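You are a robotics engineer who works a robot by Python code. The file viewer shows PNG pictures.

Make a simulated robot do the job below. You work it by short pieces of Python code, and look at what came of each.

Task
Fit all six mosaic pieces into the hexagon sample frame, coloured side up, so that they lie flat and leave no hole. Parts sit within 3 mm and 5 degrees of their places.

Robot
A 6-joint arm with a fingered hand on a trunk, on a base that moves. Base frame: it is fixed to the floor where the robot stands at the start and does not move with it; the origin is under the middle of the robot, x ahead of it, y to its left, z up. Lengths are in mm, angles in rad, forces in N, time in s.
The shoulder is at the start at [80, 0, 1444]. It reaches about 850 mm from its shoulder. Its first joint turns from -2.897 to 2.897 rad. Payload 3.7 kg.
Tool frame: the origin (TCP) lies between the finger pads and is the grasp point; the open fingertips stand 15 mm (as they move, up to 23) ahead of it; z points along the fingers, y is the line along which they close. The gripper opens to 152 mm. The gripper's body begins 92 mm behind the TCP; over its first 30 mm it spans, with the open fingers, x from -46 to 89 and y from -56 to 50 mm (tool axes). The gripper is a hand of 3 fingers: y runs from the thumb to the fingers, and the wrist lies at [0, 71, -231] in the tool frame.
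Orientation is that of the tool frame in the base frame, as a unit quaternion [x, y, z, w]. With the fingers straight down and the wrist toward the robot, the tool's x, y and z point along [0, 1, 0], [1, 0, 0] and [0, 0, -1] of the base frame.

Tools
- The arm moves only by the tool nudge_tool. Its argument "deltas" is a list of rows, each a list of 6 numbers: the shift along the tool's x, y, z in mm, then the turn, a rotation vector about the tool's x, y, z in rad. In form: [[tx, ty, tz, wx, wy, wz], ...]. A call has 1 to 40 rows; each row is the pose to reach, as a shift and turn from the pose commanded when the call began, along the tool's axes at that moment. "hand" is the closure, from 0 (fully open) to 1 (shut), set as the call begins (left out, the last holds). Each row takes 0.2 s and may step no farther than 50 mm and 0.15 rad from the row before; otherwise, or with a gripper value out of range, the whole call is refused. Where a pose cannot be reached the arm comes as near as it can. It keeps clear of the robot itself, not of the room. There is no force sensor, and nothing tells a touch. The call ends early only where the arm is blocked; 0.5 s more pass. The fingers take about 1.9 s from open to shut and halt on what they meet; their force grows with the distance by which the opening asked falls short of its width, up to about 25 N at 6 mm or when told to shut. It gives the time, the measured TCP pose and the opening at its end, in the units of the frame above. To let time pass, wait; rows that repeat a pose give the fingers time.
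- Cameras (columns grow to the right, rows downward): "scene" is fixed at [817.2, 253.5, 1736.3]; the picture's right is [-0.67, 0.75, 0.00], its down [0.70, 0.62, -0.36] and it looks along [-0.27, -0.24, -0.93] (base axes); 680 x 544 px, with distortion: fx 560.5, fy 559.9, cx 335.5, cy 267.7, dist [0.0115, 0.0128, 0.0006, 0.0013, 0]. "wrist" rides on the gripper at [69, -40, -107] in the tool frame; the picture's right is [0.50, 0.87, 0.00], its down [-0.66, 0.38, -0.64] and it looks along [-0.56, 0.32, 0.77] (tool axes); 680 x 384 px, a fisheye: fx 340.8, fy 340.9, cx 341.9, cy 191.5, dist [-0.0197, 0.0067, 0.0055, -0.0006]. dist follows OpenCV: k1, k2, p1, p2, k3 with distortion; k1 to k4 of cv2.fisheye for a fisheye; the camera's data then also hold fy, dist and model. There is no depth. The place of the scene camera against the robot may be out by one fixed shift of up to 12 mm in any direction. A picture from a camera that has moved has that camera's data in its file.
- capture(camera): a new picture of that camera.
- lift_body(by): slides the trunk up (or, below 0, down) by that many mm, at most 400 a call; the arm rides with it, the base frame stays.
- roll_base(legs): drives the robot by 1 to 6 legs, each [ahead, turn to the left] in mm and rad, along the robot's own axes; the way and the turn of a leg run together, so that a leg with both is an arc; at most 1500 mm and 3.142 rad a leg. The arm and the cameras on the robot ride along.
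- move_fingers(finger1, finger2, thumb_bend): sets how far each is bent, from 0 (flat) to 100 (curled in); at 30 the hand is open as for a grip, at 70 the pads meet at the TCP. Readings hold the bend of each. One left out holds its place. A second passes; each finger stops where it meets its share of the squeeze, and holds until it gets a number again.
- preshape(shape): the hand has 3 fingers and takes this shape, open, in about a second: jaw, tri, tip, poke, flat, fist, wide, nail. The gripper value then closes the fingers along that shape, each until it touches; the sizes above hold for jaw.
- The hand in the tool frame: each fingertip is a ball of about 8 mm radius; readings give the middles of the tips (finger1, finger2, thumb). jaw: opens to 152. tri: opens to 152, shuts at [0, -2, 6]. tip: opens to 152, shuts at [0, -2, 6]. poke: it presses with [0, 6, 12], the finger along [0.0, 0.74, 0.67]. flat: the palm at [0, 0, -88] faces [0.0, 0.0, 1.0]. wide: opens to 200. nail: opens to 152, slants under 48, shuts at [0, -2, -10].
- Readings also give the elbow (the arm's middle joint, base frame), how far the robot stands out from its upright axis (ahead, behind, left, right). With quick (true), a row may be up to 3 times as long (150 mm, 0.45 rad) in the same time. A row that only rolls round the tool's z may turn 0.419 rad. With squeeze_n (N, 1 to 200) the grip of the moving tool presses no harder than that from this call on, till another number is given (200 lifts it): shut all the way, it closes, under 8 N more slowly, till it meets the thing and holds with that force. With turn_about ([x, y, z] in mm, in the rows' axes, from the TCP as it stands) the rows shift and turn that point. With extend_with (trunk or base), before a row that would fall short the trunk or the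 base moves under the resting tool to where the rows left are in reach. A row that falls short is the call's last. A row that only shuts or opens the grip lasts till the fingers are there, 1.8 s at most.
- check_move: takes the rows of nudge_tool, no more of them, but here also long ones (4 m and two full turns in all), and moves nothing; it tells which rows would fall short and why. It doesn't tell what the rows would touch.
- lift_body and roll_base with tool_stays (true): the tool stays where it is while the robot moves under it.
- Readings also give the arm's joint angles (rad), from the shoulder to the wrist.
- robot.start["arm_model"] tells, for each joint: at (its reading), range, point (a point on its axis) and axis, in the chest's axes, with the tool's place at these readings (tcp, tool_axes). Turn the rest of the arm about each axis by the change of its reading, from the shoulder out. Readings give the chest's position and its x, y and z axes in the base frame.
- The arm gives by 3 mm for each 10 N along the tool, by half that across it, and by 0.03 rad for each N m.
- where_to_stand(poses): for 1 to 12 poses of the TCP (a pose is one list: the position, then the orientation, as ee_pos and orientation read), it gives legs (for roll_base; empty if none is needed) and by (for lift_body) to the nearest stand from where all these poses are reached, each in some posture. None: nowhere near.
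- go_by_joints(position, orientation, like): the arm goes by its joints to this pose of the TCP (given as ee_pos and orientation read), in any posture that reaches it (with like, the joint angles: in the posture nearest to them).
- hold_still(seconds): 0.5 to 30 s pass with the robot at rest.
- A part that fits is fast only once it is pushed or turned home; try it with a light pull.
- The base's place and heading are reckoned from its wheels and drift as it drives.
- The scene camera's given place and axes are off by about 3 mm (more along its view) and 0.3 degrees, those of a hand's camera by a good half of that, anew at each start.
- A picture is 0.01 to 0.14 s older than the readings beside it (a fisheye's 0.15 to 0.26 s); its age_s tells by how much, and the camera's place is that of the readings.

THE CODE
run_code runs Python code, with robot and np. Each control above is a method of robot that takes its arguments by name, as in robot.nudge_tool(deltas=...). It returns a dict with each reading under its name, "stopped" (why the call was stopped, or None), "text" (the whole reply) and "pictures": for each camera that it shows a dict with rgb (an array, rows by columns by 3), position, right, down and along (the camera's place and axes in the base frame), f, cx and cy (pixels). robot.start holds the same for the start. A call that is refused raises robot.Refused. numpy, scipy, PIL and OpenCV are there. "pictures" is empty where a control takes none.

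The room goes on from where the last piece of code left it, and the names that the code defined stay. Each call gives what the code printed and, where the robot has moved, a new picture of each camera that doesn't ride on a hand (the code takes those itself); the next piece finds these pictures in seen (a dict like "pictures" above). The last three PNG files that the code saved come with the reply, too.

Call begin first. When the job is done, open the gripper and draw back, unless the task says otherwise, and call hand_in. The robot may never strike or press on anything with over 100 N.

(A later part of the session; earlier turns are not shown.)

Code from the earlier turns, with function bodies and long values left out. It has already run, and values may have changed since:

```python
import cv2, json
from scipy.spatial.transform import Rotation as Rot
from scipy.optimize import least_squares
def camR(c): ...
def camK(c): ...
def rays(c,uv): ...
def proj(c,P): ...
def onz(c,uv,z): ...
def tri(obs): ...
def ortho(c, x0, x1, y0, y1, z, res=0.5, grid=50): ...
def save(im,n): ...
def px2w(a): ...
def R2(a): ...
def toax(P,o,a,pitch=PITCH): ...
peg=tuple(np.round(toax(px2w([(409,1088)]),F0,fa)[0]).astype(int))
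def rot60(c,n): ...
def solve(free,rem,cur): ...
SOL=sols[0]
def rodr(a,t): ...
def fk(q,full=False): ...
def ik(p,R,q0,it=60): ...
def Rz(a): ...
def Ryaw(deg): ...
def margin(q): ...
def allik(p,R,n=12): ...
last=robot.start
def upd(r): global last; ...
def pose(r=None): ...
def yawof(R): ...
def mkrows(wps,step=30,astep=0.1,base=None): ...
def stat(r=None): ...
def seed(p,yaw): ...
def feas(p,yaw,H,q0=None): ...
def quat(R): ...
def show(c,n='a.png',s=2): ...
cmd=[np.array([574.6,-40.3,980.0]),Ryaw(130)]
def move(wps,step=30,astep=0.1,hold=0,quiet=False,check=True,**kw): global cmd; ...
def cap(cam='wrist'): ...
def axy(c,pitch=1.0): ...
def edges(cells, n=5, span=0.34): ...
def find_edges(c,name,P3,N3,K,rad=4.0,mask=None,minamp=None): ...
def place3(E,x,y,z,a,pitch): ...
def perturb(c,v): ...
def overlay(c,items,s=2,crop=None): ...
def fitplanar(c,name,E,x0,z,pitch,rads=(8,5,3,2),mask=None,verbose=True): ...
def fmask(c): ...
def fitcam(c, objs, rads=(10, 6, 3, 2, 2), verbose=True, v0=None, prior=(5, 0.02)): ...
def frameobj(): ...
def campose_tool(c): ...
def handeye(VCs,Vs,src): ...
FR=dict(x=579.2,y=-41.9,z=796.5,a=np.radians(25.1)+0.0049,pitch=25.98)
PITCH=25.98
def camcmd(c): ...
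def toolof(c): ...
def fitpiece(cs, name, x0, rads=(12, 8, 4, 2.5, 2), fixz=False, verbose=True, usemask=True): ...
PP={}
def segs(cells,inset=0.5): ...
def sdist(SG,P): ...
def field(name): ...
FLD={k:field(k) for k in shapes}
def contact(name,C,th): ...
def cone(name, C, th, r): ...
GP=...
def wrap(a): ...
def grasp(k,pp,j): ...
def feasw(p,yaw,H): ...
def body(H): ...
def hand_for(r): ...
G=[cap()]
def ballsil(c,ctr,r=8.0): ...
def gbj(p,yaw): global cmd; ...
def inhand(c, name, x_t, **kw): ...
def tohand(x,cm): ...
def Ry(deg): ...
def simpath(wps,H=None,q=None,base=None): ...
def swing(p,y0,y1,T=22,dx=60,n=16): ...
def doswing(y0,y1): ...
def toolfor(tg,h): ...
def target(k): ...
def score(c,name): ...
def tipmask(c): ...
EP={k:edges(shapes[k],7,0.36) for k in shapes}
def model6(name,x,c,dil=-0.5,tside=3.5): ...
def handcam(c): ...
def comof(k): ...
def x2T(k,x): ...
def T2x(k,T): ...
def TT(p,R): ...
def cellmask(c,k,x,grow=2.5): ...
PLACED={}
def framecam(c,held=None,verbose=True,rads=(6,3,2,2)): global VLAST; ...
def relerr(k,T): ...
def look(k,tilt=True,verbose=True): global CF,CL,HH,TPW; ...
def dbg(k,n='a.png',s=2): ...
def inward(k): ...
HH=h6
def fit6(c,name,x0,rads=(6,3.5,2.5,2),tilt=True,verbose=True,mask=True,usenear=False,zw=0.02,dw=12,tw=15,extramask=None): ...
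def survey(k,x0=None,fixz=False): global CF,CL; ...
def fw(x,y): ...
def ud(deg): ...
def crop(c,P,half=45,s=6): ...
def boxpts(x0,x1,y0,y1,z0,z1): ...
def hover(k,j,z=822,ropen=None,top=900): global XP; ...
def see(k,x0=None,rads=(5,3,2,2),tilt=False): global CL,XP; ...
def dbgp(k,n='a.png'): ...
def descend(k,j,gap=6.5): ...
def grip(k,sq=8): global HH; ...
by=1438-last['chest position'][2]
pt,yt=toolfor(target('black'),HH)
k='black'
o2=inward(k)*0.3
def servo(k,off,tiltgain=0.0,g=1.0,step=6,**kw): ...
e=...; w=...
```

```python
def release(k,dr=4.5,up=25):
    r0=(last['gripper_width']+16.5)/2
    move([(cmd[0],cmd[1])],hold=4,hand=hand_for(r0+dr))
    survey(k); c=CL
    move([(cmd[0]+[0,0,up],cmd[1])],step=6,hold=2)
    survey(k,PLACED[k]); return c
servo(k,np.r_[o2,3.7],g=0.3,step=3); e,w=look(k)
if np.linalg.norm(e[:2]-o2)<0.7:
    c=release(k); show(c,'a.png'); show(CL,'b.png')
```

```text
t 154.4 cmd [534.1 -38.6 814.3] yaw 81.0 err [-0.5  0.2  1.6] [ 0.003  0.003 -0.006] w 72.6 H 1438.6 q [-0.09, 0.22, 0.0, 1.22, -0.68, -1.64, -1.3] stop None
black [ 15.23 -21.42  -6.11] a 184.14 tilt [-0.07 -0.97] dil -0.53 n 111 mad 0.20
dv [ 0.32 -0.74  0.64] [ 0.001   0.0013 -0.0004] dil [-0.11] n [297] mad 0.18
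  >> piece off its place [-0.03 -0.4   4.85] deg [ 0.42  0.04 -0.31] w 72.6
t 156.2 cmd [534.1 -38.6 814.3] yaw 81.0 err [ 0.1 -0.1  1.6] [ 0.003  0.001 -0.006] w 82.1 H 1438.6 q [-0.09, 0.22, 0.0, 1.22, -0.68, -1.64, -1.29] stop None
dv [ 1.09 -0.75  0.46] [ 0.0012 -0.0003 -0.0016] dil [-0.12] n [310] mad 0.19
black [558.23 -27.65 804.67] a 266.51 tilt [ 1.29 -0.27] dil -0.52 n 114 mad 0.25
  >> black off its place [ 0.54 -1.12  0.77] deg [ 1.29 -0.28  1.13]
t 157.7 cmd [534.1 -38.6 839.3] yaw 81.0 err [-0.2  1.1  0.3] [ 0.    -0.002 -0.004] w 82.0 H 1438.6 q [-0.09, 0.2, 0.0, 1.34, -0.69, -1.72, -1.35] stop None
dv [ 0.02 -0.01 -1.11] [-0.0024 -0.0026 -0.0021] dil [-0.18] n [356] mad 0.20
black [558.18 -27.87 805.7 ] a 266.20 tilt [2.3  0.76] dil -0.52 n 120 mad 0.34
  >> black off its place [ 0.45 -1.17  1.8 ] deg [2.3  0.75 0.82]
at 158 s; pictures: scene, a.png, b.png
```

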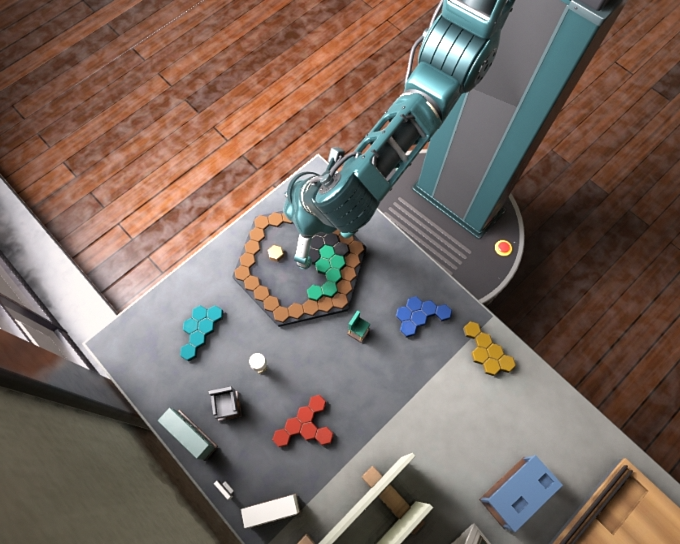

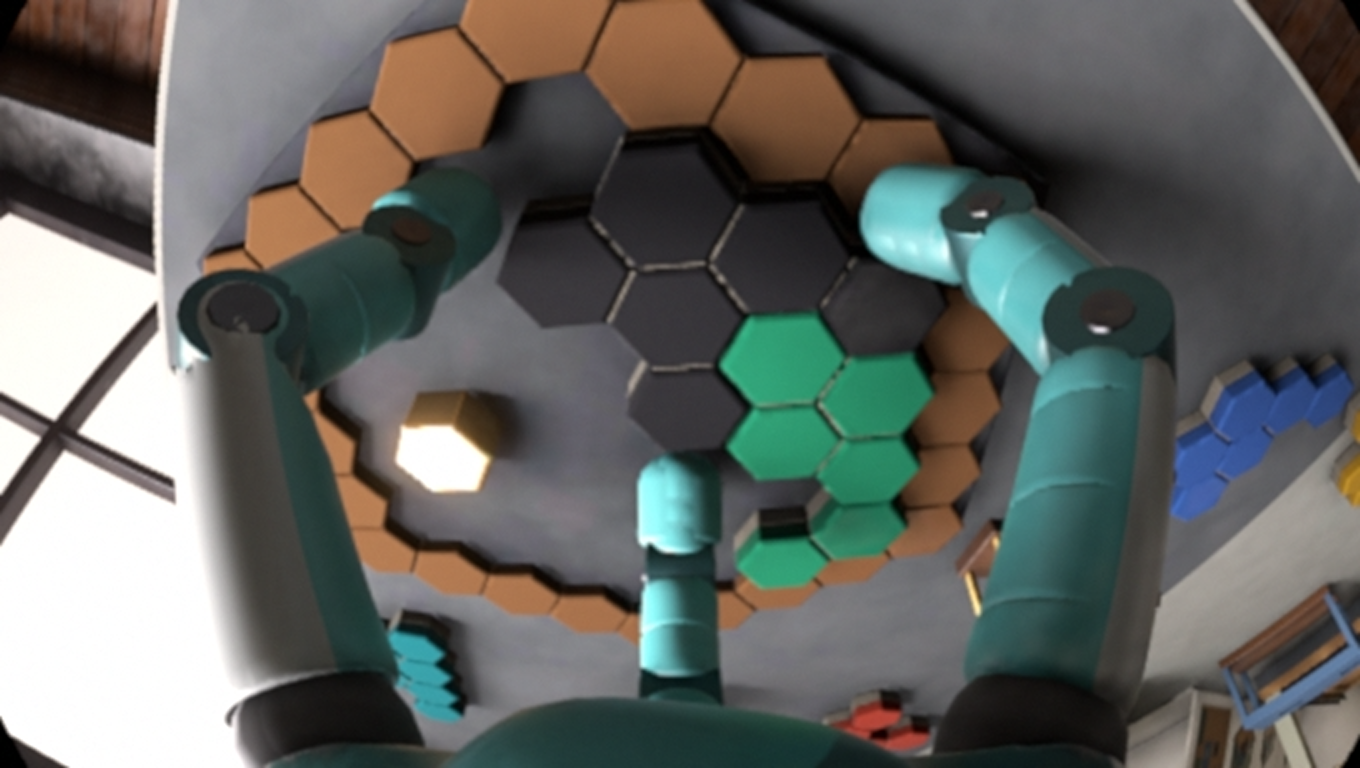

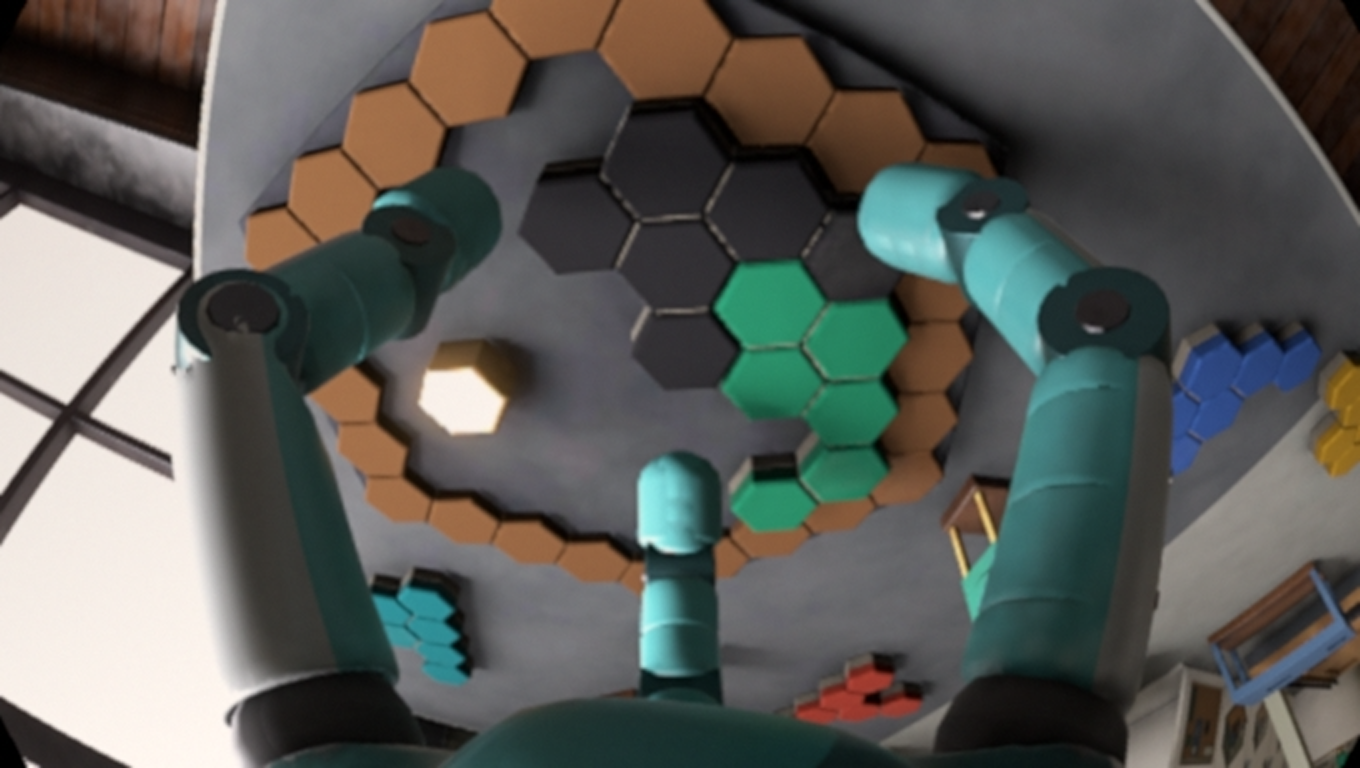

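```python
def adjflag(k):
    n,cc=SOL[k]; P,N,K=EP[k]; Q=(P+N*0.5)@R2(n*np.pi/3).T+axy(cc[0])[0]; f=np.zeros(len(P),bool)
    for o in PLACED:
        if o!=k: f|=(np.linalg.norm(Q[:,None]-axy(SOL[o][1]),axis=-1).min(1)<0.35)&(K==0)
    return f
def fitmulti(cs,k,x0,rads=(4,3,2,2),tilt=True,fixz=False,verbose=True):
    x=np.r_[x0,0,0][:6].astype(float); adj=adjflag(k) if k=='black' else np.zeros(len(EP[k][0]),bool); zt=target(k)[2]
    for rad in rads:
        D=[]
        for c in cs:
            P3,N3,K,hv=model6(k,x,c,-.55); m,nn,ok=find_edges(c,k,P3,N3,K,rad,tipmask(c) if c['model']=='fisheye' else None)
            ok&=~((K==0)&(hv<-0.12))&~((K==1)&(np.abs(hv)>0.95))&~adj; D.append((c,m,nn,ok))
        def res(v):
            r_=np.concatenate([np.sum((proj(c,model6(k,v,c,-.55)[0])-m)*nn,1)[ok] for c,m,nn,ok in D]); f=.18*rad
            return np.r_[np.sign(r_)*np.sqrt(np.log1p((r_/f)**2))*f,v[4:]*(2000 if fixz or not tilt else 3),(v[2]-zt)*(30 if fixz else 0.01)]
        o=least_squares(res,x,x_scale=[1,1,1,.01,.01,.01]); x=o.x
    e,w=relerr(k,x2T(k,x))
    if verbose: print('  >>',k,'off',e.round(2),'deg',w.round(2),'n',[int(d[3].sum()) for d in D],'mad %.2f'%np.median(np.abs(o.fun)))
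    return x
def view():
    c=cap(); cf=framecam(c,verbose=False); return cf
vs=[CF]
fitmulti(vs,'black',PLACED['black'])
move([((560,-40,850),Ryaw(120)),((560,-40,850),Ryaw(160))],hold=2,hand=0.2); vs.append(view()); show(vs[-1],'a.png')
fitmulti(vs[-1:],'black',PLACED['black'])
fitmulti(vs,'black',PLACED['black']); fitmulti(vs,'green',PLACED['green'])
PLACED['black']=fitmulti(vs,'black',PLACED['black'],fixz=True); PLACED['green']=fitmulti(vs,'green',PLACED['green'],fixz=True)
```

```text
>> black off [ 1.21 -1.05 -0.25] deg [ 0.06 -0.42  0.35] n [97] mad 0.14
t 161.0 cmd [560. -40. 850.] yaw 160.0 err [ 0.5 -0.3 -0.1] [ 0.001 -0.002 -0.002] w 120.9 H 1439.8 q [0.05, 0.04, 0.0, 1.6, -0.23, -0.97, -2.78] stop None
  >> black off [ 1.44 -1.92  1.44] deg [-0.52  0.4   0.48] n [119] mad 0.17
  >> black off [ 1.   -1.13  0.18] deg [ 0.2  -0.12  0.46] n [97, 119] mad 0.17
  >> green off [ 0.12 -0.29  0.25] deg [-0.54 -0.32  1.03] n [124, 137] mad 0.17
  >> black off [ 1.03 -1.1   0.01] deg [ 0.   -0.    0.44] n [97, 119] mad 0.20
  >> green off [ 0.18 -0.19  0.01] deg [-0.   -0.    1.09] n [125, 136] mad 0.21
at 161 s; pictures: scene, a.png
```

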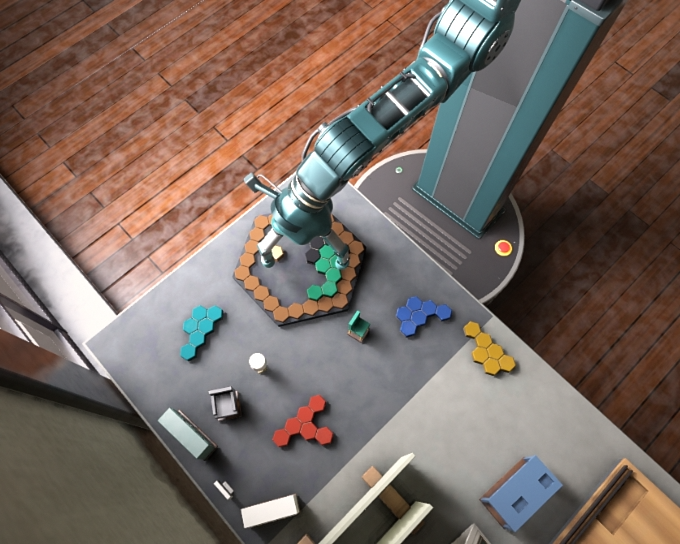

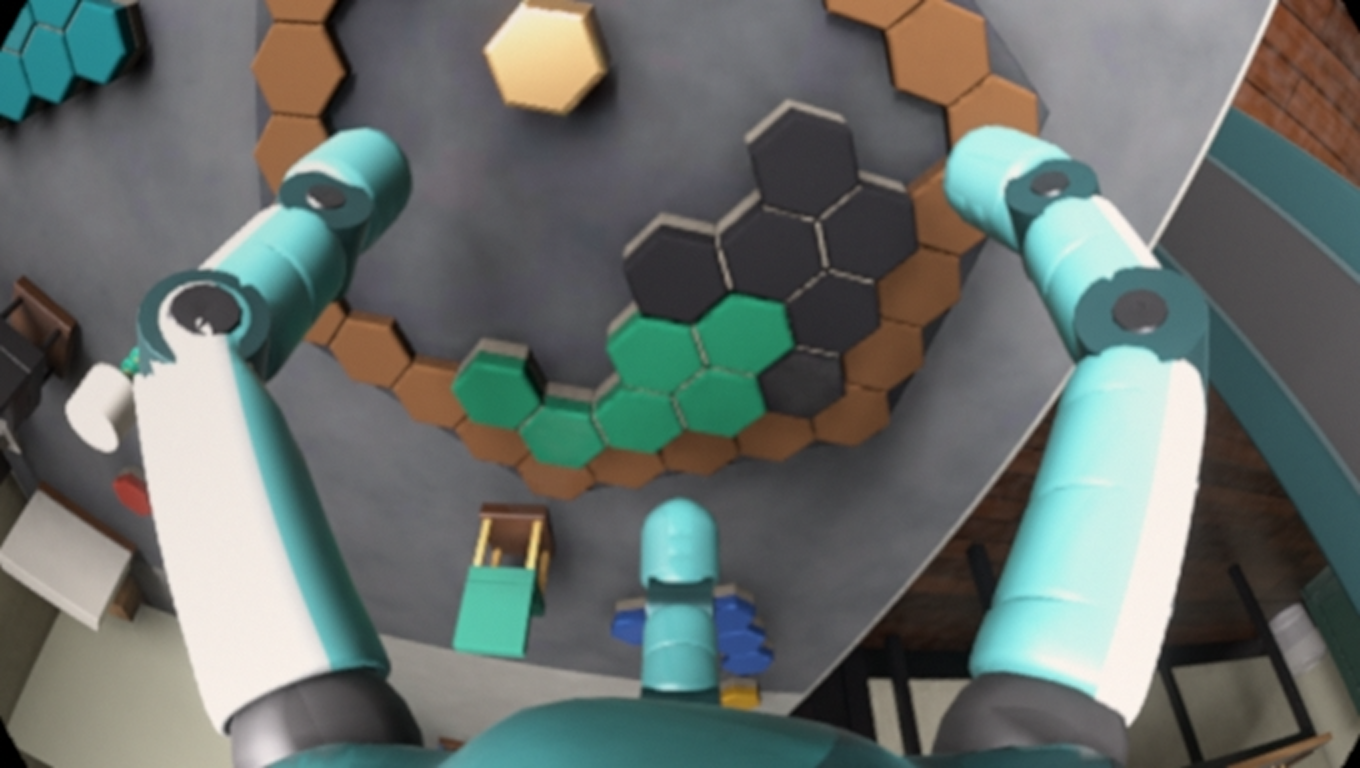

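```python
def push(ks,fxy,fdir,yw,fang,steps,rr=18,z=812.5,stopd=0.6):
    # fxy: start of the leading fingertip (frame mm); fang: its base direction from the TCP
    u2=ud(fdir+np.degrees(FR['a'])); p0=fw(*fxy)-rr*ud(fang)
    move([((*p0,max(cmd[0][2],835)),Ryaw(yw)),((*p0,835),Ryaw(yw))],hold=2,hand=hand_for(rr),quiet=True)
    cf=view(); dp=(toolof(cf)[0]-cmd[0]); print('tool offset',dp.round(1)); p0=p0-dp[:2]; z=z-dp[2]
    move([((*p0,z),Ryaw(yw))],step=6,hold=2,quiet=True)
    for d in [0]+list(steps):
        if d: move([((*(p0+u2*d),z),Ryaw(yw))],step=2,hold=2,quiet=True)
        cf=view(); lag=(toolof(cf)[0]-cmd[0]-dp); print('step',d,'lag',lag.round(1))
        for k in ks: PLACED[k]=fitmulti([cf],k,PLACED[k],fixz=True)
        e=relerr(ks[0],x2T(ks[0],PLACED[ks[0]]))[0]
        if e[:2]@u2>stopd or lag[:2]@u2<-1.3: break
    show(cf,'a.png')
    move([((*(p0-u2*1),z),Ryaw(yw)),((*(p0-u2*1),850),Ryaw(yw))],step=6,hold=2,quiet=True)
    cf=view()
    for k in PLACED: PLACED[k]=fitmulti([cf],k,PLACED[k],fixz=True)
    show(cf,'b.png')
push(['black','green'],np.array([-26,0])-7*ud(120),120,88,148,(2,3.5,5,6.5,8,9.5,11))
```

```text
tool offset [ 0.7 -0.1  0.7]
step 0 lag [-0.5 -0.5 -1.1]
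  >> black off [ 1.12 -1.13 -0.  ] deg [-0.   -0.    0.28] n [40] mad 0.06
  >> green off [ 0.37 -0.31  0.  ] deg [0.   0.   1.09] n [40] mad 0.12
step 2 lag [-0.1 -0.3 -1.2]
  >> black off [ 1.17 -1.11 -0.  ] deg [-0.   -0.    0.27] n [45] mad 0.08
  >> green off [ 0.49 -0.28 -0.  ] deg [0.  0.  1.1] n [43] mad 0.10
step 3.5 lag [ 0.4 -0.2 -1.4]
  >> black off [ 1.15 -1.1  -0.  ] deg [-0.   -0.    0.32] n [46] mad 0.08
  >> green off [ 0.46 -0.23  0.  ] deg [-0.    0.    1.04] n [47] mad 0.10
step 5 lag [ 0.3 -0.3 -0.6]
  >> black off [ 1.18 -1.07  0.  ] deg [-0.  -0.   0.4] n [53] mad 0.10
  >> green off [ 0.59 -0.27  0.  ] deg [-0.    0.    1.07] n [50] mad 0.11
step 6.5 lag [-0.3 -0.6 -0.6]
  >> black off [ 0.5  -0.85  0.  ] deg [-0.   -0.    0.13] n [45] mad 0.11
  >> green off [ 0.46 -0.2   0.  ] deg [-0.   0.   1.2] n [51] mad 0.10
step 8 lag [ 0.4 -0.9 -0.5]
  >> black off [ 0.08 -0.45  0.  ] deg [ 0.  -0.   0.1] n [47] mad 0.12
  >> green off [ 0.41 -0.2   0.  ] deg [-0.    0.    1.03] n [50] mad 0.10
step 9.5 lag [-0.2 -0.6 -0.5]
  >> black off [-0.72  0.48  0.  ] deg [-0.   -0.    0.14] n [38] mad 0.10
  >> green off [ 0.12  0.12 -0.  ] deg [-0.    0.    0.01] n [57] mad 0.14
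  >> green off [ 0.02 -0.    0.  ] deg [ 0.   -0.    0.01] n [59] mad 0.14
  >> black off [-0.77  0.53 -0.  ] deg [-0.    0.    0.23] n [71] mad 0.13
at 173 s; pictures: scene, a.png, b.png
```

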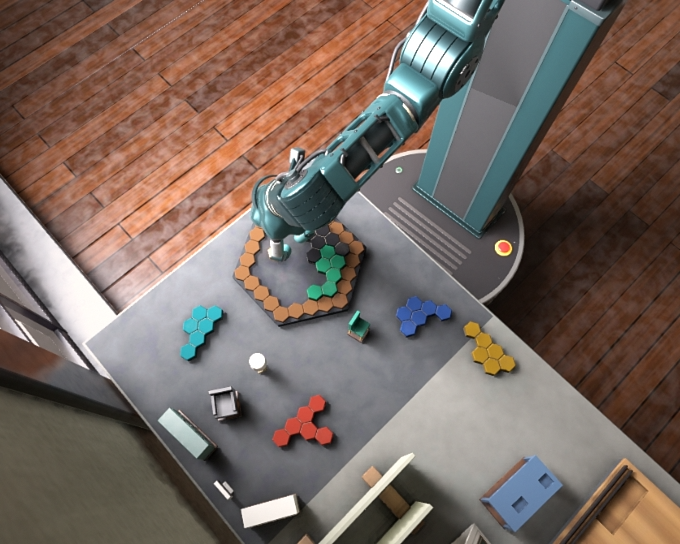

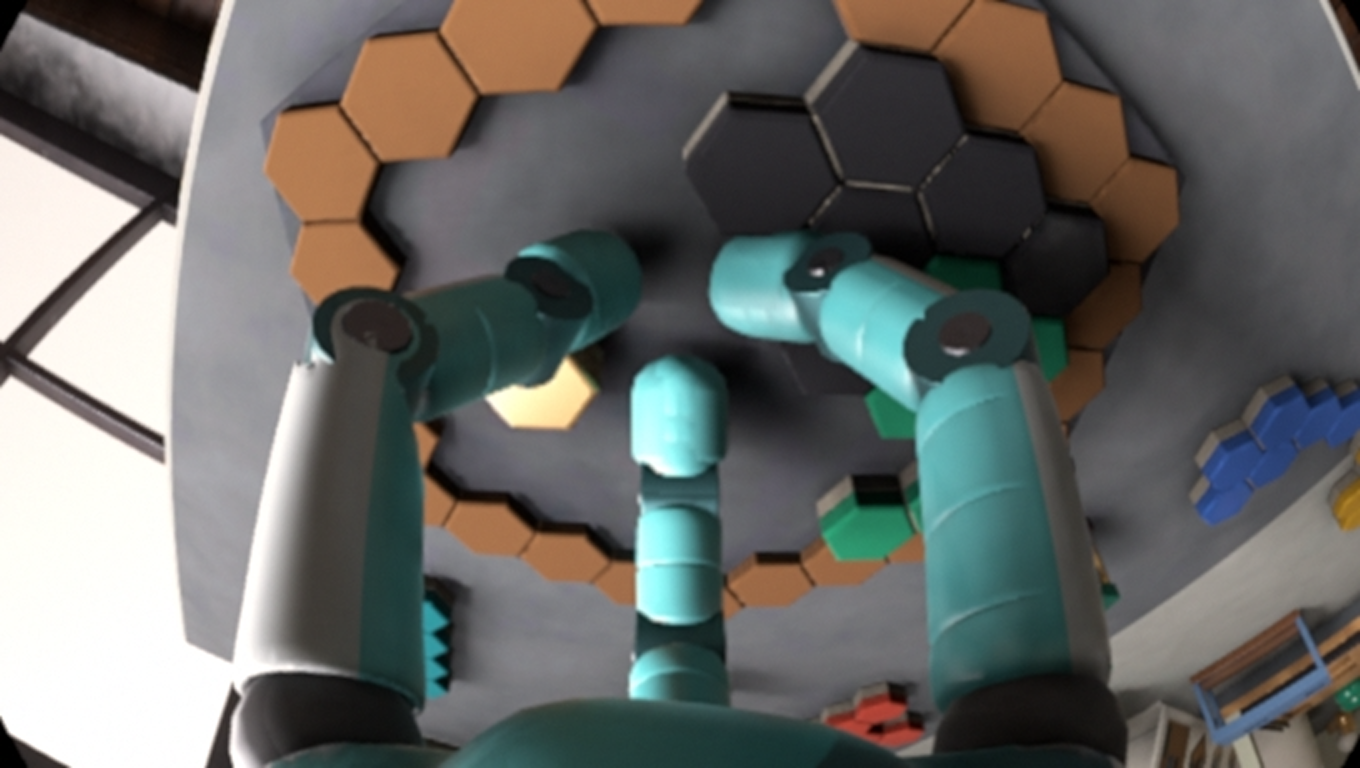

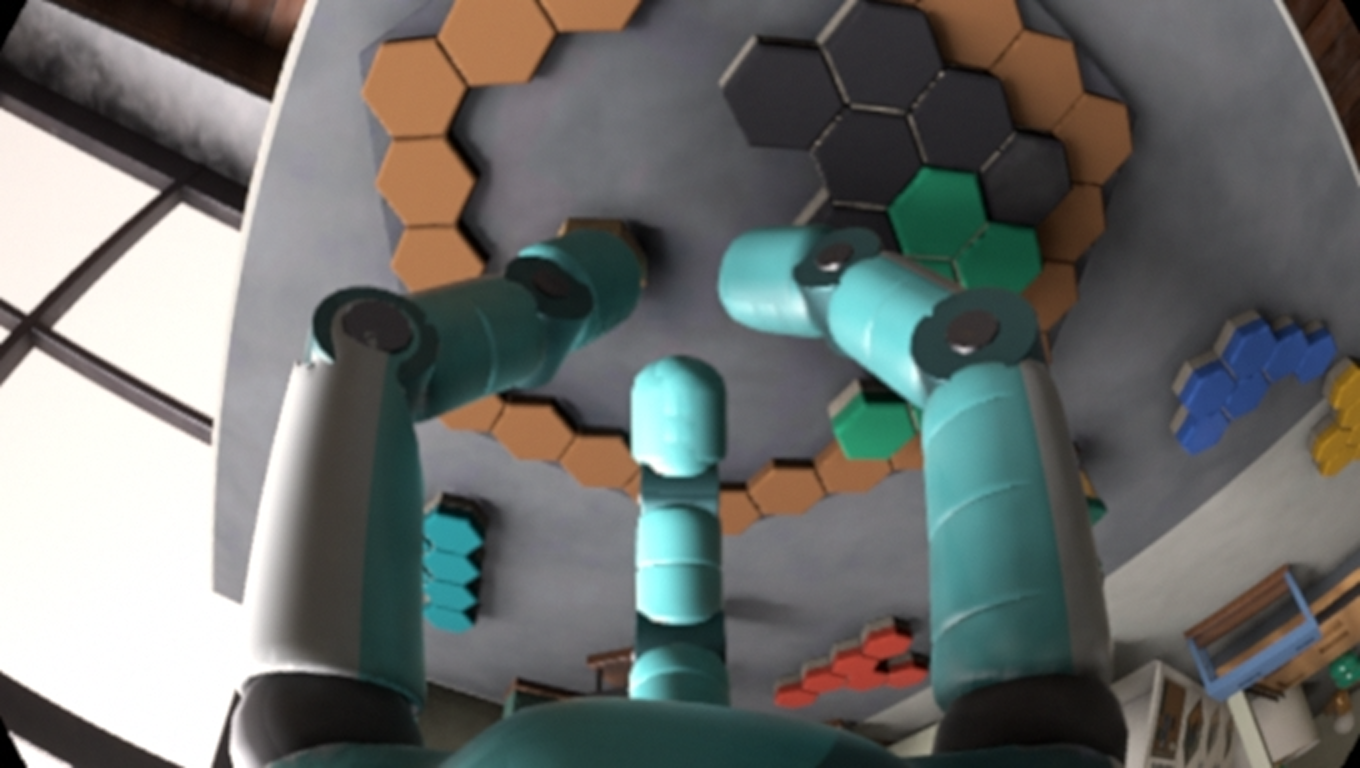

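```python
def fclear(k,C,deg,r,others):
    n,cc=SOL[k]; cells=[c for o in others for c in SOL[o][1]]+[peg]; SG=segs(cells); out=[]
    for t in deg+np.array([0,120,240]):
        P=np.array([axy(cc[0],PITCH)[0]+R2(n*np.pi/3)@(C+(r+d)*ud(t)) for d in (0,2.5,5,7)])
        d=sdist(SG,P)[0].min(1); ins=np.linalg.norm(P[:,None]-axy(cells,PITCH),axis=-1).min(1)<13
        out.append(np.where(ins,-d,d).round(1).tolist())
    return out
for deg in (66,68,71,74): print('red',deg,fclear('red',np.array([0,-30.]),deg,45.5,['green','black']))
for C,degs,r in (((PITCH,-30.),(47,50,53),32),((1.5*PITCH,-37.5),(67,70,73),32)):
    for deg in degs: print('blue',C,deg,fclear('blue',np.array(C),deg,r,['green','black','red']))
for deg in (67,70,73): print('teal',deg,fclear('teal',np.array([PITCH,-15.]),deg,32,['green','black','red','blue']))
for deg in (67,70,73): print('teal before blue',deg,fclear('teal',np.array([PITCH,-15.]),deg,32,['green','black','red']))
for deg in (47,50,53): print('blue after teal',deg,fclear('blue',np.array([PITCH,-30.]),deg,32,['green','black','red','teal']))
for deg in (47,50,53): print('yellow peg',deg,fclear('yellow',np.array([0,-30.]),deg,32,[]))
```

```text
red 66 [[19.3, 20.1, 20.9, 21.0], [1.3, 2.7, 4.2, 5.4], [46.0, 48.5, 51.0, 53.0]]
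red 68 [[17.8, 18.5, 19.4, 20.2], [2.5, 4.1, 5.6, 6.8], [46.0, 48.5, 51.0, 53.0]]
red 71 [[15.4, 16.1, 16.9, 17.6], [4.4, 6.0, 7.7, 9.0], [46.0, 48.5, 51.0, 53.0]]
red 74 [[13.1, 13.7, 14.4, 15.0], [6.1, 7.9, 9.6, 11.0], [46.0, 48.5, 51.0, 53.0]]
blue (25.98, -30.0) 47 [[9.3, 11.0, 12.7, 14.1], [24.3, 25.9, 27.6, 29.0], [47.1, 49.5, 52.0, 54.0]]
blue (25.98, -30.0) 50 [[8.1, 9.7, 11.3, 12.6], [25.6, 27.2, 28.9, 30.4], [46.9, 49.4, 51.9, 53.8]]
blue (25.98, -30.0) 53 [[6.8, 8.3, 9.8, 11.0], [26.9, 28.5, 30.3, 31.7], [46.7, 49.2, 51.6, 53.6]]
blue (38.97, -37.5) 67 [[13.0, 14.0, 15.0, 15.7], [32.7, 34.3, 35.8, 37.0], [58.2, 60.7, 63.2, 65.2]]
blue (38.97, -37.5) 70 [[11.4, 12.3, 13.2, 13.8], [34.1, 35.7, 37.3, 38.6], [58.0, 60.5, 62.9, 64.9]]
blue (38.97, -37.5) 73 [[9.9, 10.6, 11.3, 11.9], [35.3, 37.0, 38.7, 40.1], [57.7, 60.1, 62.5, 64.5]]
teal 67 [[13.0, 14.0, 15.0, 15.7], [27.9, 27.6, 27.6, 27.8], [13.0, 14.0, 15.0, 15.7]]
teal 70 [[11.4, 12.3, 13.2, 13.8], [29.5, 29.4, 29.5, 29.8], [11.4, 12.3, 13.2, 13.8]]
teal 73 [[9.9, 10.6, 11.3, 11.9], [31.2, 31.2, 31.5, 31.8], [9.9, 10.6, 11.3, 11.9]]
teal before blue 67 [[32.7, 33.4, 31.2, 29.5], [58.2, 60.7, 63.2, 65.2], [13.0, 14.0, 15.0, 15.7]]
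teal before blue 70 [[34.1, 34.3, 32.2, 30.6], [58.0, 60.5, 62.9, 64.9], [11.4, 12.3, 13.2, 13.8]]
teal before blue 73 [[35.3, 35.4, 33.4, 32.0], [57.7, 60.1, 62.5, 64.5], [9.9, 10.6, 11.3, 11.9]]
blue after teal 47 [[9.3, 11.0, 12.7, 14.1], [24.3, 25.9, 27.6, 29.0], [31.2, 31.2, 31.5, 31.8]]
blue after teal 50 [[8.1, 9.7, 11.3, 12.6], [25.6, 27.2, 28.9, 30.4], [29.5, 29.4, 29.5, 29.8]]
blue after teal 53 [[6.8, 8.3, 9.8, 11.0], [26.9, 28.5, 30.3, 31.7], [27.9, 27.6, 27.6, 27.8]]
yellow peg 47 [[57.7, 60.1, 62.5, 64.5], [35.3, 37.0, 38.7, 40.1], [9.9, 10.6, 11.3, 11.9]]
yellow peg 50 [[58.0, 60.5, 62.9, 64.9], [34.1, 35.7, 37.3, 38.6], [11.4, 12.3, 13.2, 13.8]]
yellow peg 53 [[58.2, 60.7, 63.2, 65.2], [32.7, 34.3, 35.8, 37.0], [13.0, 14.0, 15.0, 15.7]]
at 173 s; pictures: none, as the robot has not moved
```

```python
k='red'; RB=10.0
n,cc=SOL[k]; cells=[c for o in ('green','black') for c in SOL[o][1]]+[peg]; SGn=segs(cells)
com=FLD[k][1]; g=np.arange(-24,24.1,1.0); C=np.array([(a,b) for a in g for b in g])+com; out=[]
for deg in range(0,120,3):
    ths=np.radians(deg+np.array([0,120,240])); r=np.array([contact(k,C,t) for t in ths]).T
    ok=np.where(np.nan_to_num(np.ptp(r,axis=1),nan=99)<12)[0]
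    for i in ok:
        P=np.array([axy(cc[0],PITCH)[0]+R2(n*np.pi/3)@(C[i]+r[i,j]*np.array([np.cos(t),np.sin(t)])) for j,t in enumerate(ths)])
        if np.linalg.norm(P[:,None]-axy(cells,PITCH),axis=-1).min()<15+10: continue
        cs=[cone(k,C[i],t,r[i,j]) for j,t in enumerate(ths)]
        out.append((max(abs(c[0]) for c in cs),deg,C[i],r[i],cs,np.linalg.norm(C[i]-com)))
out.sort(key=lambda o:o[0]+o[5]*0.2+np.ptp(o[3])); sel=[]
for o in out:
    if all(abs((o[1]-s_[1]+60)%120-60)>8 or np.linalg.norm(o[2]-s_[2])>6 for s_ in sel): sel.append(o)
im=np.full((2*330,4*330,3),255,np.uint8)
for b,o in enumerate(sel[:8]):
    print(b,'deg',o[1],'C',o[2].round(1),'r',o[3],[(round(a),n_) for a,n_ in o[4]],'com %.1f'%o[5])
    Rm=R2(n*np.pi/3); f=lambda P:tuple(int(v) for v in np.round(np.array([(b%4)*330+165,(b//4)*330+165])+(Rm@(P-com))*[2.2,-2.2]))
    for s_ in FLD[k][2]: cv2.line(im,f(s_[0]),f(s_[1]),(255,0,0),1,cv2.LINE_AA)
    for s_ in SGn:
        a_,b_=[Rm.T@(q-axy(cc[0],PITCH)[0]) for q in s_]
        if np.linalg.norm(a_-com)<70: cv2.line(im,f(a_),f(b_),(0,0,0),1,cv2.LINE_AA)
    for j,t in enumerate(o[1]+np.array([0,120,240])):
        P=o[2]+o[3][j]*ud(t); cv2.circle(im,f(P),22,(0,150,0),1,cv2.LINE_AA); cv2.line(im,f(o[2]),f(P),(0,0,255),1,cv2.LINE_AA)
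save(im,'a.png')
```

```text
0 deg 75 C [ -0.2 -32.7] r [52.5  50.   47.75] [(-15, 0), (-15, 0), (-15, 0)] com 11.0
1 deg 90 C [ 12.8 -37.7] r [56.25 55.5  55.5 ] [(-30, 0), (30, 0), (-30, 0)] com 4.5
2 deg 75 C [  5.8 -31.7] r [48.75 56.25 45.25] [(-20, 0), (-15, 0), (-15, 0)] com 5.4
3 deg 90 C [ 25.8 -44.7] r [40.75 41.   41.  ] [(-30, 0), (30, 0), (-30, 0)] com 18.6
4 deg 84 C [  7.8 -32.7] r [51.25 60.25 60.25] [(-24, 0), (6, 0), (-25, 0)] com 3.2
5 deg 93 C [ 18.8 -36.7] r [53.25 58.5  55.  ] [(-33, 0), (31, 0), (-33, 0)] com 8.5
6 deg 87 C [ 34.8 -53.7] r [28.5  22.75 26.25] [(-27, 0), (33, 0), (-27, 0)] com 31.2
7 deg 102 C [ 27.8 -32.7] r [49.5 49.5 49. ] [(-42, 0), (18, 0), (18, 0)] com 17.0
at 173 s; pictures: a.png
```

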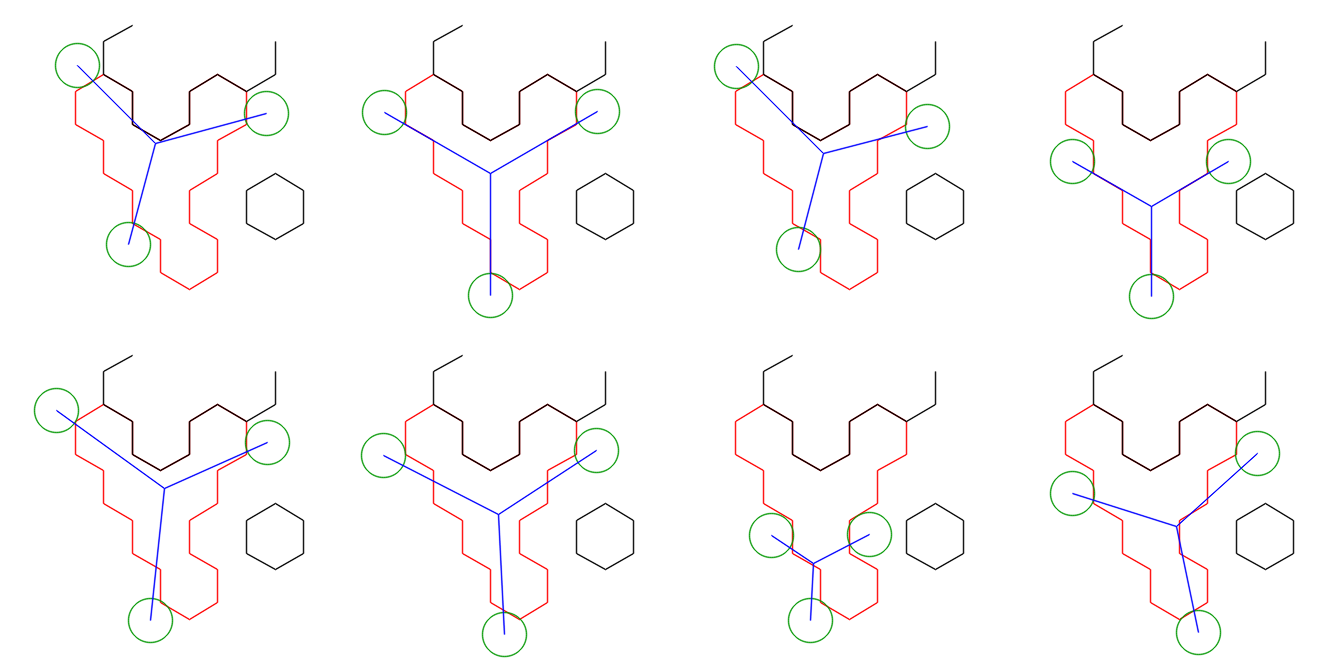

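```python
GP['red']=(np.array([PITCH/2,-37.5]),30,23.0)
GP['blue']=(np.array([1.5*PITCH,-37.5]),67.5,34.0)
GP['teal']=(np.array([PITCH,-15.]),67.5,34.0)
GP['yellow']=(np.array([0,-30.]),52.5,34.0)
def table(k,js=range(3),zp=(812,850)):
    for j in js:
        p1,y1=grasp(k,PP[k],j); p2,y2=grasp(k,target(k),j)
        az1=np.degrees(np.arctan2(p1[1],p1[0]-184)); az2=np.degrees(np.arctan2(p2[1],p2[0]-184))
        print(k,j,p1.round(),'yaw %.1f rel %d'%(y1,wrap(y1-az1)),'->',p2.round(),'yaw %.1f rel %d'%(y2,wrap(y2-az2)))
        Hs=range(1145,1480,30)
        print('      ',' '.join('%5d'%H for H in Hs))
        print('      ',' '.join('%5.2f'%min(feasw((*p1,z),y1,H) for z in (796,830)) for H in Hs))
        print('      ',' '.join('%5.2f'%min(feasw((*p2,z),y2,H) for z in zp) for H in Hs))
table('red',zp=(820,840)); table('blue',[2]); table('teal',[2]); table('yellow',[0,2])
```

```text
red 0 [782. 155.] yaw -154.7 rel -169 -> [545. -91.] yaw 175.4 rel -170
        1145  1175  1205  1235  1265  1295  1325  1355  1385  1415  1445  1475
        0.06  0.07  0.08  0.10  0.12 -1.00 -1.00 -1.00 -1.00 -1.00 -1.00 -1.00
       -1.00 -1.00 -1.00  0.00  0.02  0.03  0.05  0.07  0.08  0.10  0.13  0.15
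red 1 [782. 155.] yaw -34.7 rel -49 -> [545. -91.] yaw -64.6 rel -50
        1145  1175  1205  1235  1265  1295  1325  1355  1385  1415  1445  1475
       -1.00 -1.00 -1.00 -1.00 -1.00 -1.00 -1.00 -1.00 -1.00 -1.00 -1.00 -1.00
       -1.00 -1.00 -1.00 -1.00 -1.00 -1.00 -1.00 -1.00 -1.00 -1.00  0.08  0.22
red 2 [782. 155.] yaw 85.3 rel 70 -> [545. -91.] yaw 55.4 rel 69
        1145  1175  1205  1235  1265  1295  1325  1355  1385  1415  1445  1475
       -1.00 -1.00 -1.00 -1.00 -1.00 -1.00 -1.00 -1.00 -1.00 -1.00 -1.00 -1.00
       -1.00 -1.00 -1.00 -1.00 -1.00 -1.00 -1.00 -1.00  0.01  0.10  0.20  0.32
blue 2 [518. 168.] yaw 123.1 rel 96 -> [637. -73.] yaw -147.1 rel -138
        1145  1175  1205  1235  1265  1295  1325  1355  1385  1415  1445  1475
       -1.00 -1.00 -1.00 -1.00 -1.00  0.04  0.12  0.20  0.28  0.37  0.46  0.57
        0.05  0.13  0.21  0.29  0.37  0.46  0.55  0.64  0.74  0.81  0.87  0.60
teal 2 [777. -94.] yaw 139.0 rel 148 -> [635.  -7.] yaw -87.1 rel -86
        1145  1175  1205  1235  1265  1295  1325  1355  1385  1415  1445  1475
        0.41  0.44  0.47  0.51  0.56  0.38 -1.00 -1.00 -1.00 -1.00 -1.00 -1.00
       -1.00 -1.00 -1.00 -1.00 -1.00  0.02  0.09  0.17  0.26  0.36 -1.00 -1.00
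yellow 0 [494. 314.] yaw -103.4 rel -148 -> [594. -43.] yaw -102.1 rel -96
        1145  1175  1205  1235  1265  1295  1325  1355  1385  1415  1445  1475
        0.10  0.19  0.28  0.35  0.39  0.43  0.48  0.52  0.57  0.63  0.70  0.69
       -1.00 -1.00 -1.00 -1.00 -1.00  0.04  0.11  0.19  0.28  0.36  0.46  0.57
yellow 2 [494. 314.] yaw 136.6 rel 91 -> [594. -43.] yaw 137.9 rel 143
        1145  1175  1205  1235  1265  1295  1325  1355  1385  1415  1445  1475
       -1.00 -1.00 -1.00 -1.00  0.02  0.09  0.17  0.26  0.35  0.45 -1.00 -1.00
       -1.00  0.06  0.15  0.24  0.34  0.43  0.52  0.57  0.62  0.68  0.74  0.81
at 173 s; pictures: none, as the robot has not moved
```

```python
move([(cmd[0]*[1,1,0]+[0,0,900],Ryaw(115))],quiet=True)
hover('blue',2); dbgp('blue','a.png')
descend('blue',2,6.6)
c=grip('blue'); show(c,'b.png')
```

```text
t 177.7 cmd [517.8 168.2 822. ] yaw 123.1 err [ 1.4  0.4 -0.1] [ 0.001 -0.002 -0.006] w 64.5 H 1439.0 q [-0.66, 0.24, 0.0, 1.22, -0.7, -1.54, -1.44] stop None
blue [480.18 209.25 790.14] a -4.50 tilt [-0. -0.] dil -0.55 n 126 mad 0.22
   TCP over fit plane 31.86
t 179.2 cmd [516.1 168.8 799.1] yaw 123.0 err [0.  0.5 0.5] [ 0.001 -0.002 -0.004] w 64.5 H 1439.0 q [-0.66, 0.26, 0.0, 1.1, -0.7, -1.47, -1.37] stop None
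blue [480.95 209.16 790.24] a -4.65 tilt [-0. -0.] dil -0.56 n 135 mad 0.23
   TCP over fit plane 8.90
t 179.9 cmd [516.8 168.6 796.8] yaw 122.9 err [0.4 0.1 1.4] [ 0.001 -0.002 -0.001] w 64.5 H 1439.0 q [-0.66, 0.27, 0.0, 1.08, -0.7, -1.46, -1.36] stop None
blue [480.98 209.75 789.86] a -4.71 tilt [-0.  0.] dil -0.58 n 124 mad 0.19
   TCP over fit plane 6.98
t 181.9 cmd [516.8 168.6 796.8] yaw 122.9 err [0.3 0.2 1.2] [ 0.001 -0.002 -0.001] w 47.1 H 1439.0 q [-0.66, 0.27, 0.0, 1.08, -0.7, -1.46, -1.36] stop None
[[27.0, 16.0, 5.3], [-27.7, 15.6, 6.1], [0.0, -31.6, 5.7]]
blue [54.39  7.67 -6.1 ] a -128.01 tilt [0.68 0.83] dil -0.54 n 97 mad 0.20
t 183.0 cmd [516.8 168.6 808.8] yaw 122.9 err [0.4 1.5 0.4] [ 0.001 -0.002 -0.001] w 47.4 H 1439.0 q [-0.66, 0.26, 0.0, 1.15, -0.7, -1.5, -1.4] stop None
[[27.0, 16.0, 5.3], [-27.7, 15.6, 6.1], [0.0, -31.6, 5.7]]
blue [54.38  7.72 -5.91] a -128.07 tilt [0.96 0.91] dil -0.54 n 100 mad 0.24
at 183 s; pictures: scene, a.png, b.png
```

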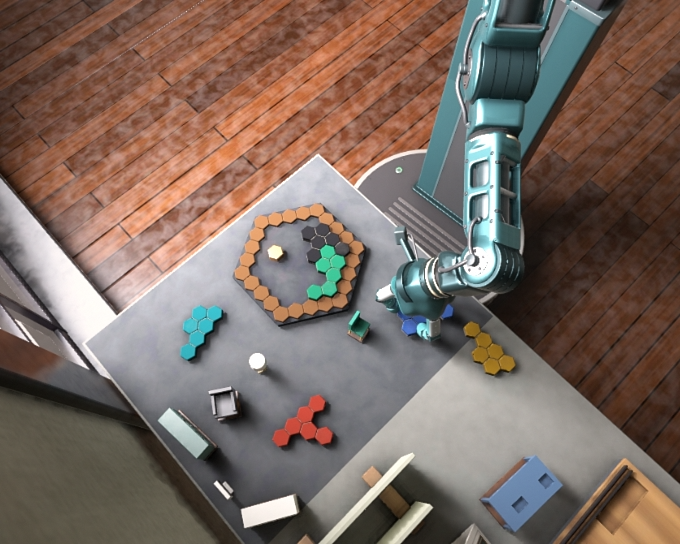

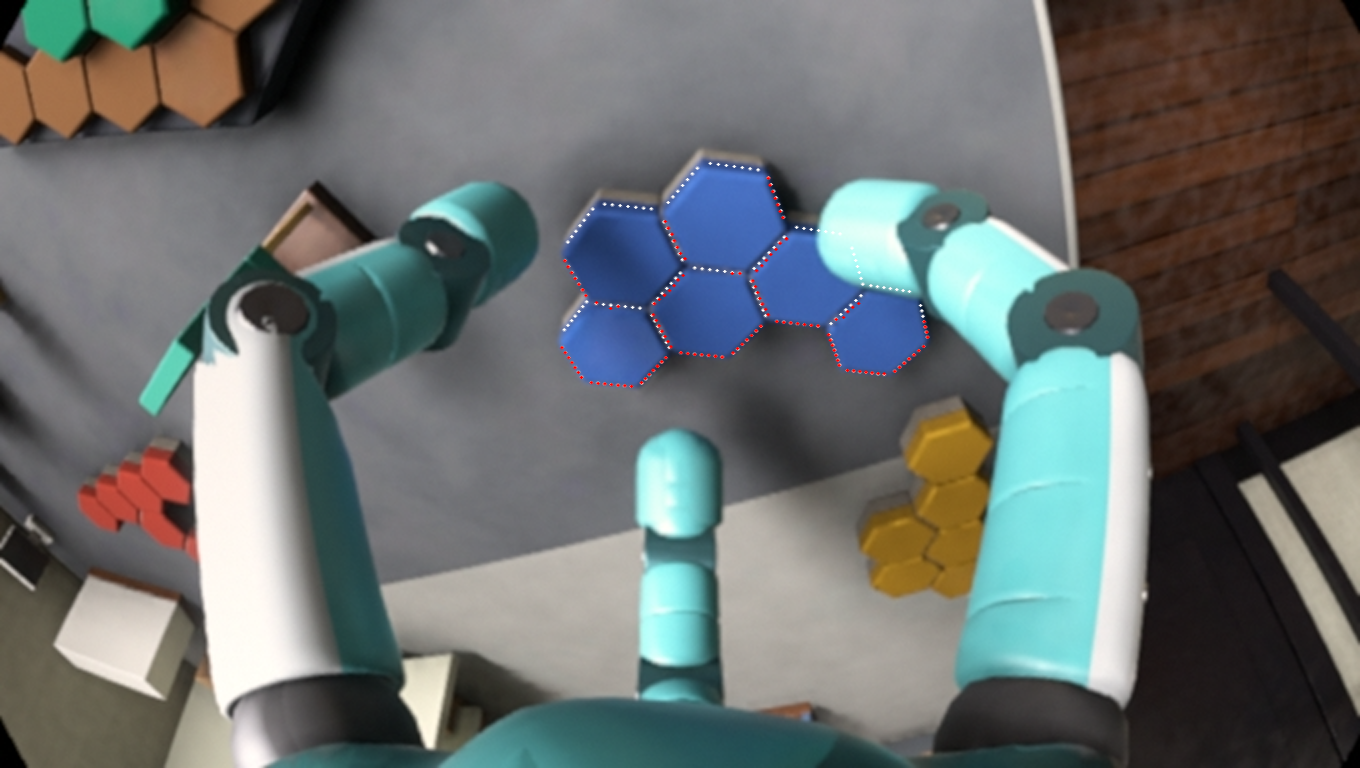

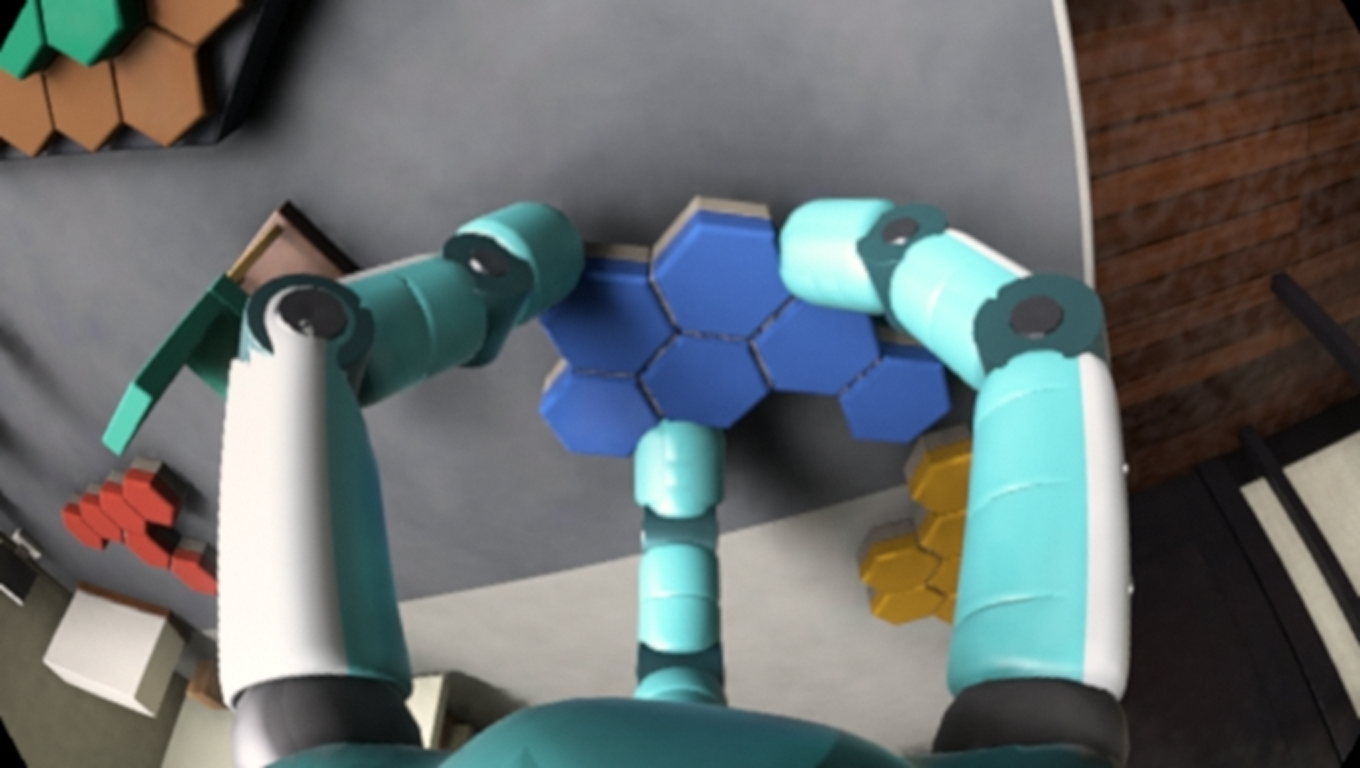

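```python
_fe=find_edges
def find_edges(c,name,P3,N3,K,rad=4.0,mask=None,minamp=None):
    if name in ('frame','black'): return _fe(c,name,P3,N3,K,rad,mask,minamp)
    d=dict(c); L=score(c,'lum'); s=score(c,name)
    d['sc2_lum']=-s/(L+25)*110
    return _fe(d,name,P3,N3,K,rad,mask,minamp)
for cg in G[1:4]: fit6(camcmd(cg),'green',np.r_[561.8,374,788.4,np.radians(24.7)])
XPb=fit6(CL,'blue',XP)
hc=handcam(c); HH=fit6(hc,'blue',HH)
save(overlay(hc,[(hc['dbg_blue'][0],(255,255,255)),(hc['dbg_blue'][1],(255,0,0))],s=5,crop=(250,80,490,250)),'a.png')
```

```text
green [561.74 373.94 788.61] a 24.83 tilt [ 0.71 -0.05] dil -0.57 n 155 mad 0.07
green [561.44 373.61 788.18] a 24.65 tilt [0.64 0.03] dil -0.57 n 157 mad 0.10
green [561.62 373.86 787.99] a 24.62 tilt [0.69 0.05] dil -0.56 n 159 mad 0.12
blue [480.96 209.49 789.67] a -4.49 tilt [ 0.62 -0.  ] dil -0.55 n 146 mad 0.12
blue [54.06  7.82 -6.79] a -127.21 tilt [ 0.08 -0.54] dil -0.51 n 115 mad 0.13
at 183 s; pictures: a.png
```

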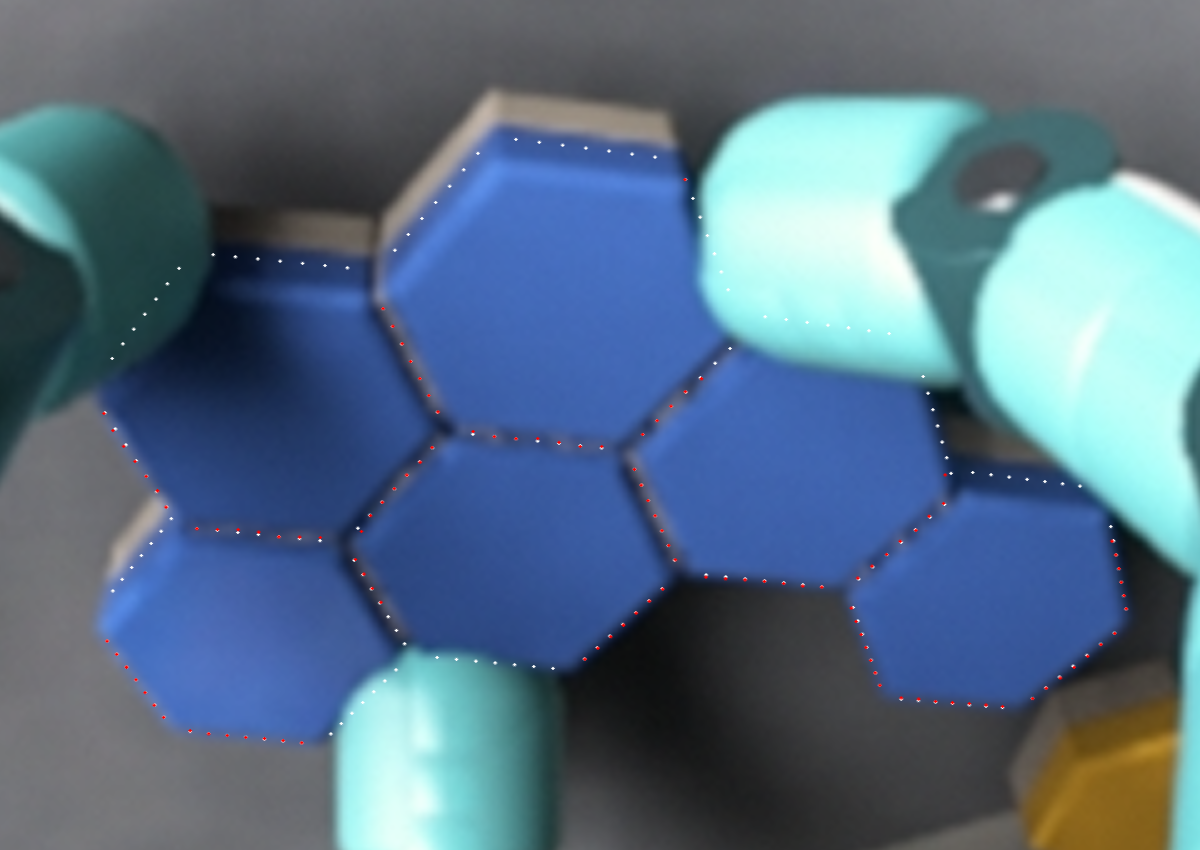

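```python
k='blue'
move([(cmd[0]*[1,1,0]+[0,0,900],cmd[1]),((560,20,930),Ryaw(125))],step=30,quiet=True)
doswing(125,-135)
pt,yt=toolfor(target(k),HH); print(pt,yt)
w=[((*pt[:2],880),Ryaw(yt)),((*pt[:2],pt[2]+22),Ryaw(yt))]
move(w,astep=0.12,hold=3)
look(k); dbg(k)
```

```text
margin 0.16
t 196.2 cmd [595. -50. 935.] yaw -135.0 err [-0.3  0.5 -0.9] [ 0.005 -0.004 -0.   ] w 47.4 H 1439.0 q [0.27, 0.24, 0.0, 1.66, 0.6, -1.51, 2.17] stop None
[637.72845789 -72.74082071 810.68704861] -147.4045986555957
t 198.3 cmd [637.7 -72.7 832.7] yaw -147.4 err [ 0.3  0.4 -0.6] [ 0.001 -0.003 -0.007] w 47.0 H 1439.0 q [0.28, 0.36, 0.0, 1.08, 0.6, -1.02, 2.09] stop None
blue [54.28  8.13 -6.58] a -127.00 tilt [-0.36 -0.66] dil -0.54 n 115 mad 0.12
dv [-0.4   0.15  0.27] [-0.0018 -0.0061 -0.0021] dil [-0.07] n [226] mad 0.12
  >> piece off its place [ 0.23 -0.15 21.9 ] deg [-0.15  0.4   0.09] w 47.0
at 198 s; pictures: scene, a.png
```

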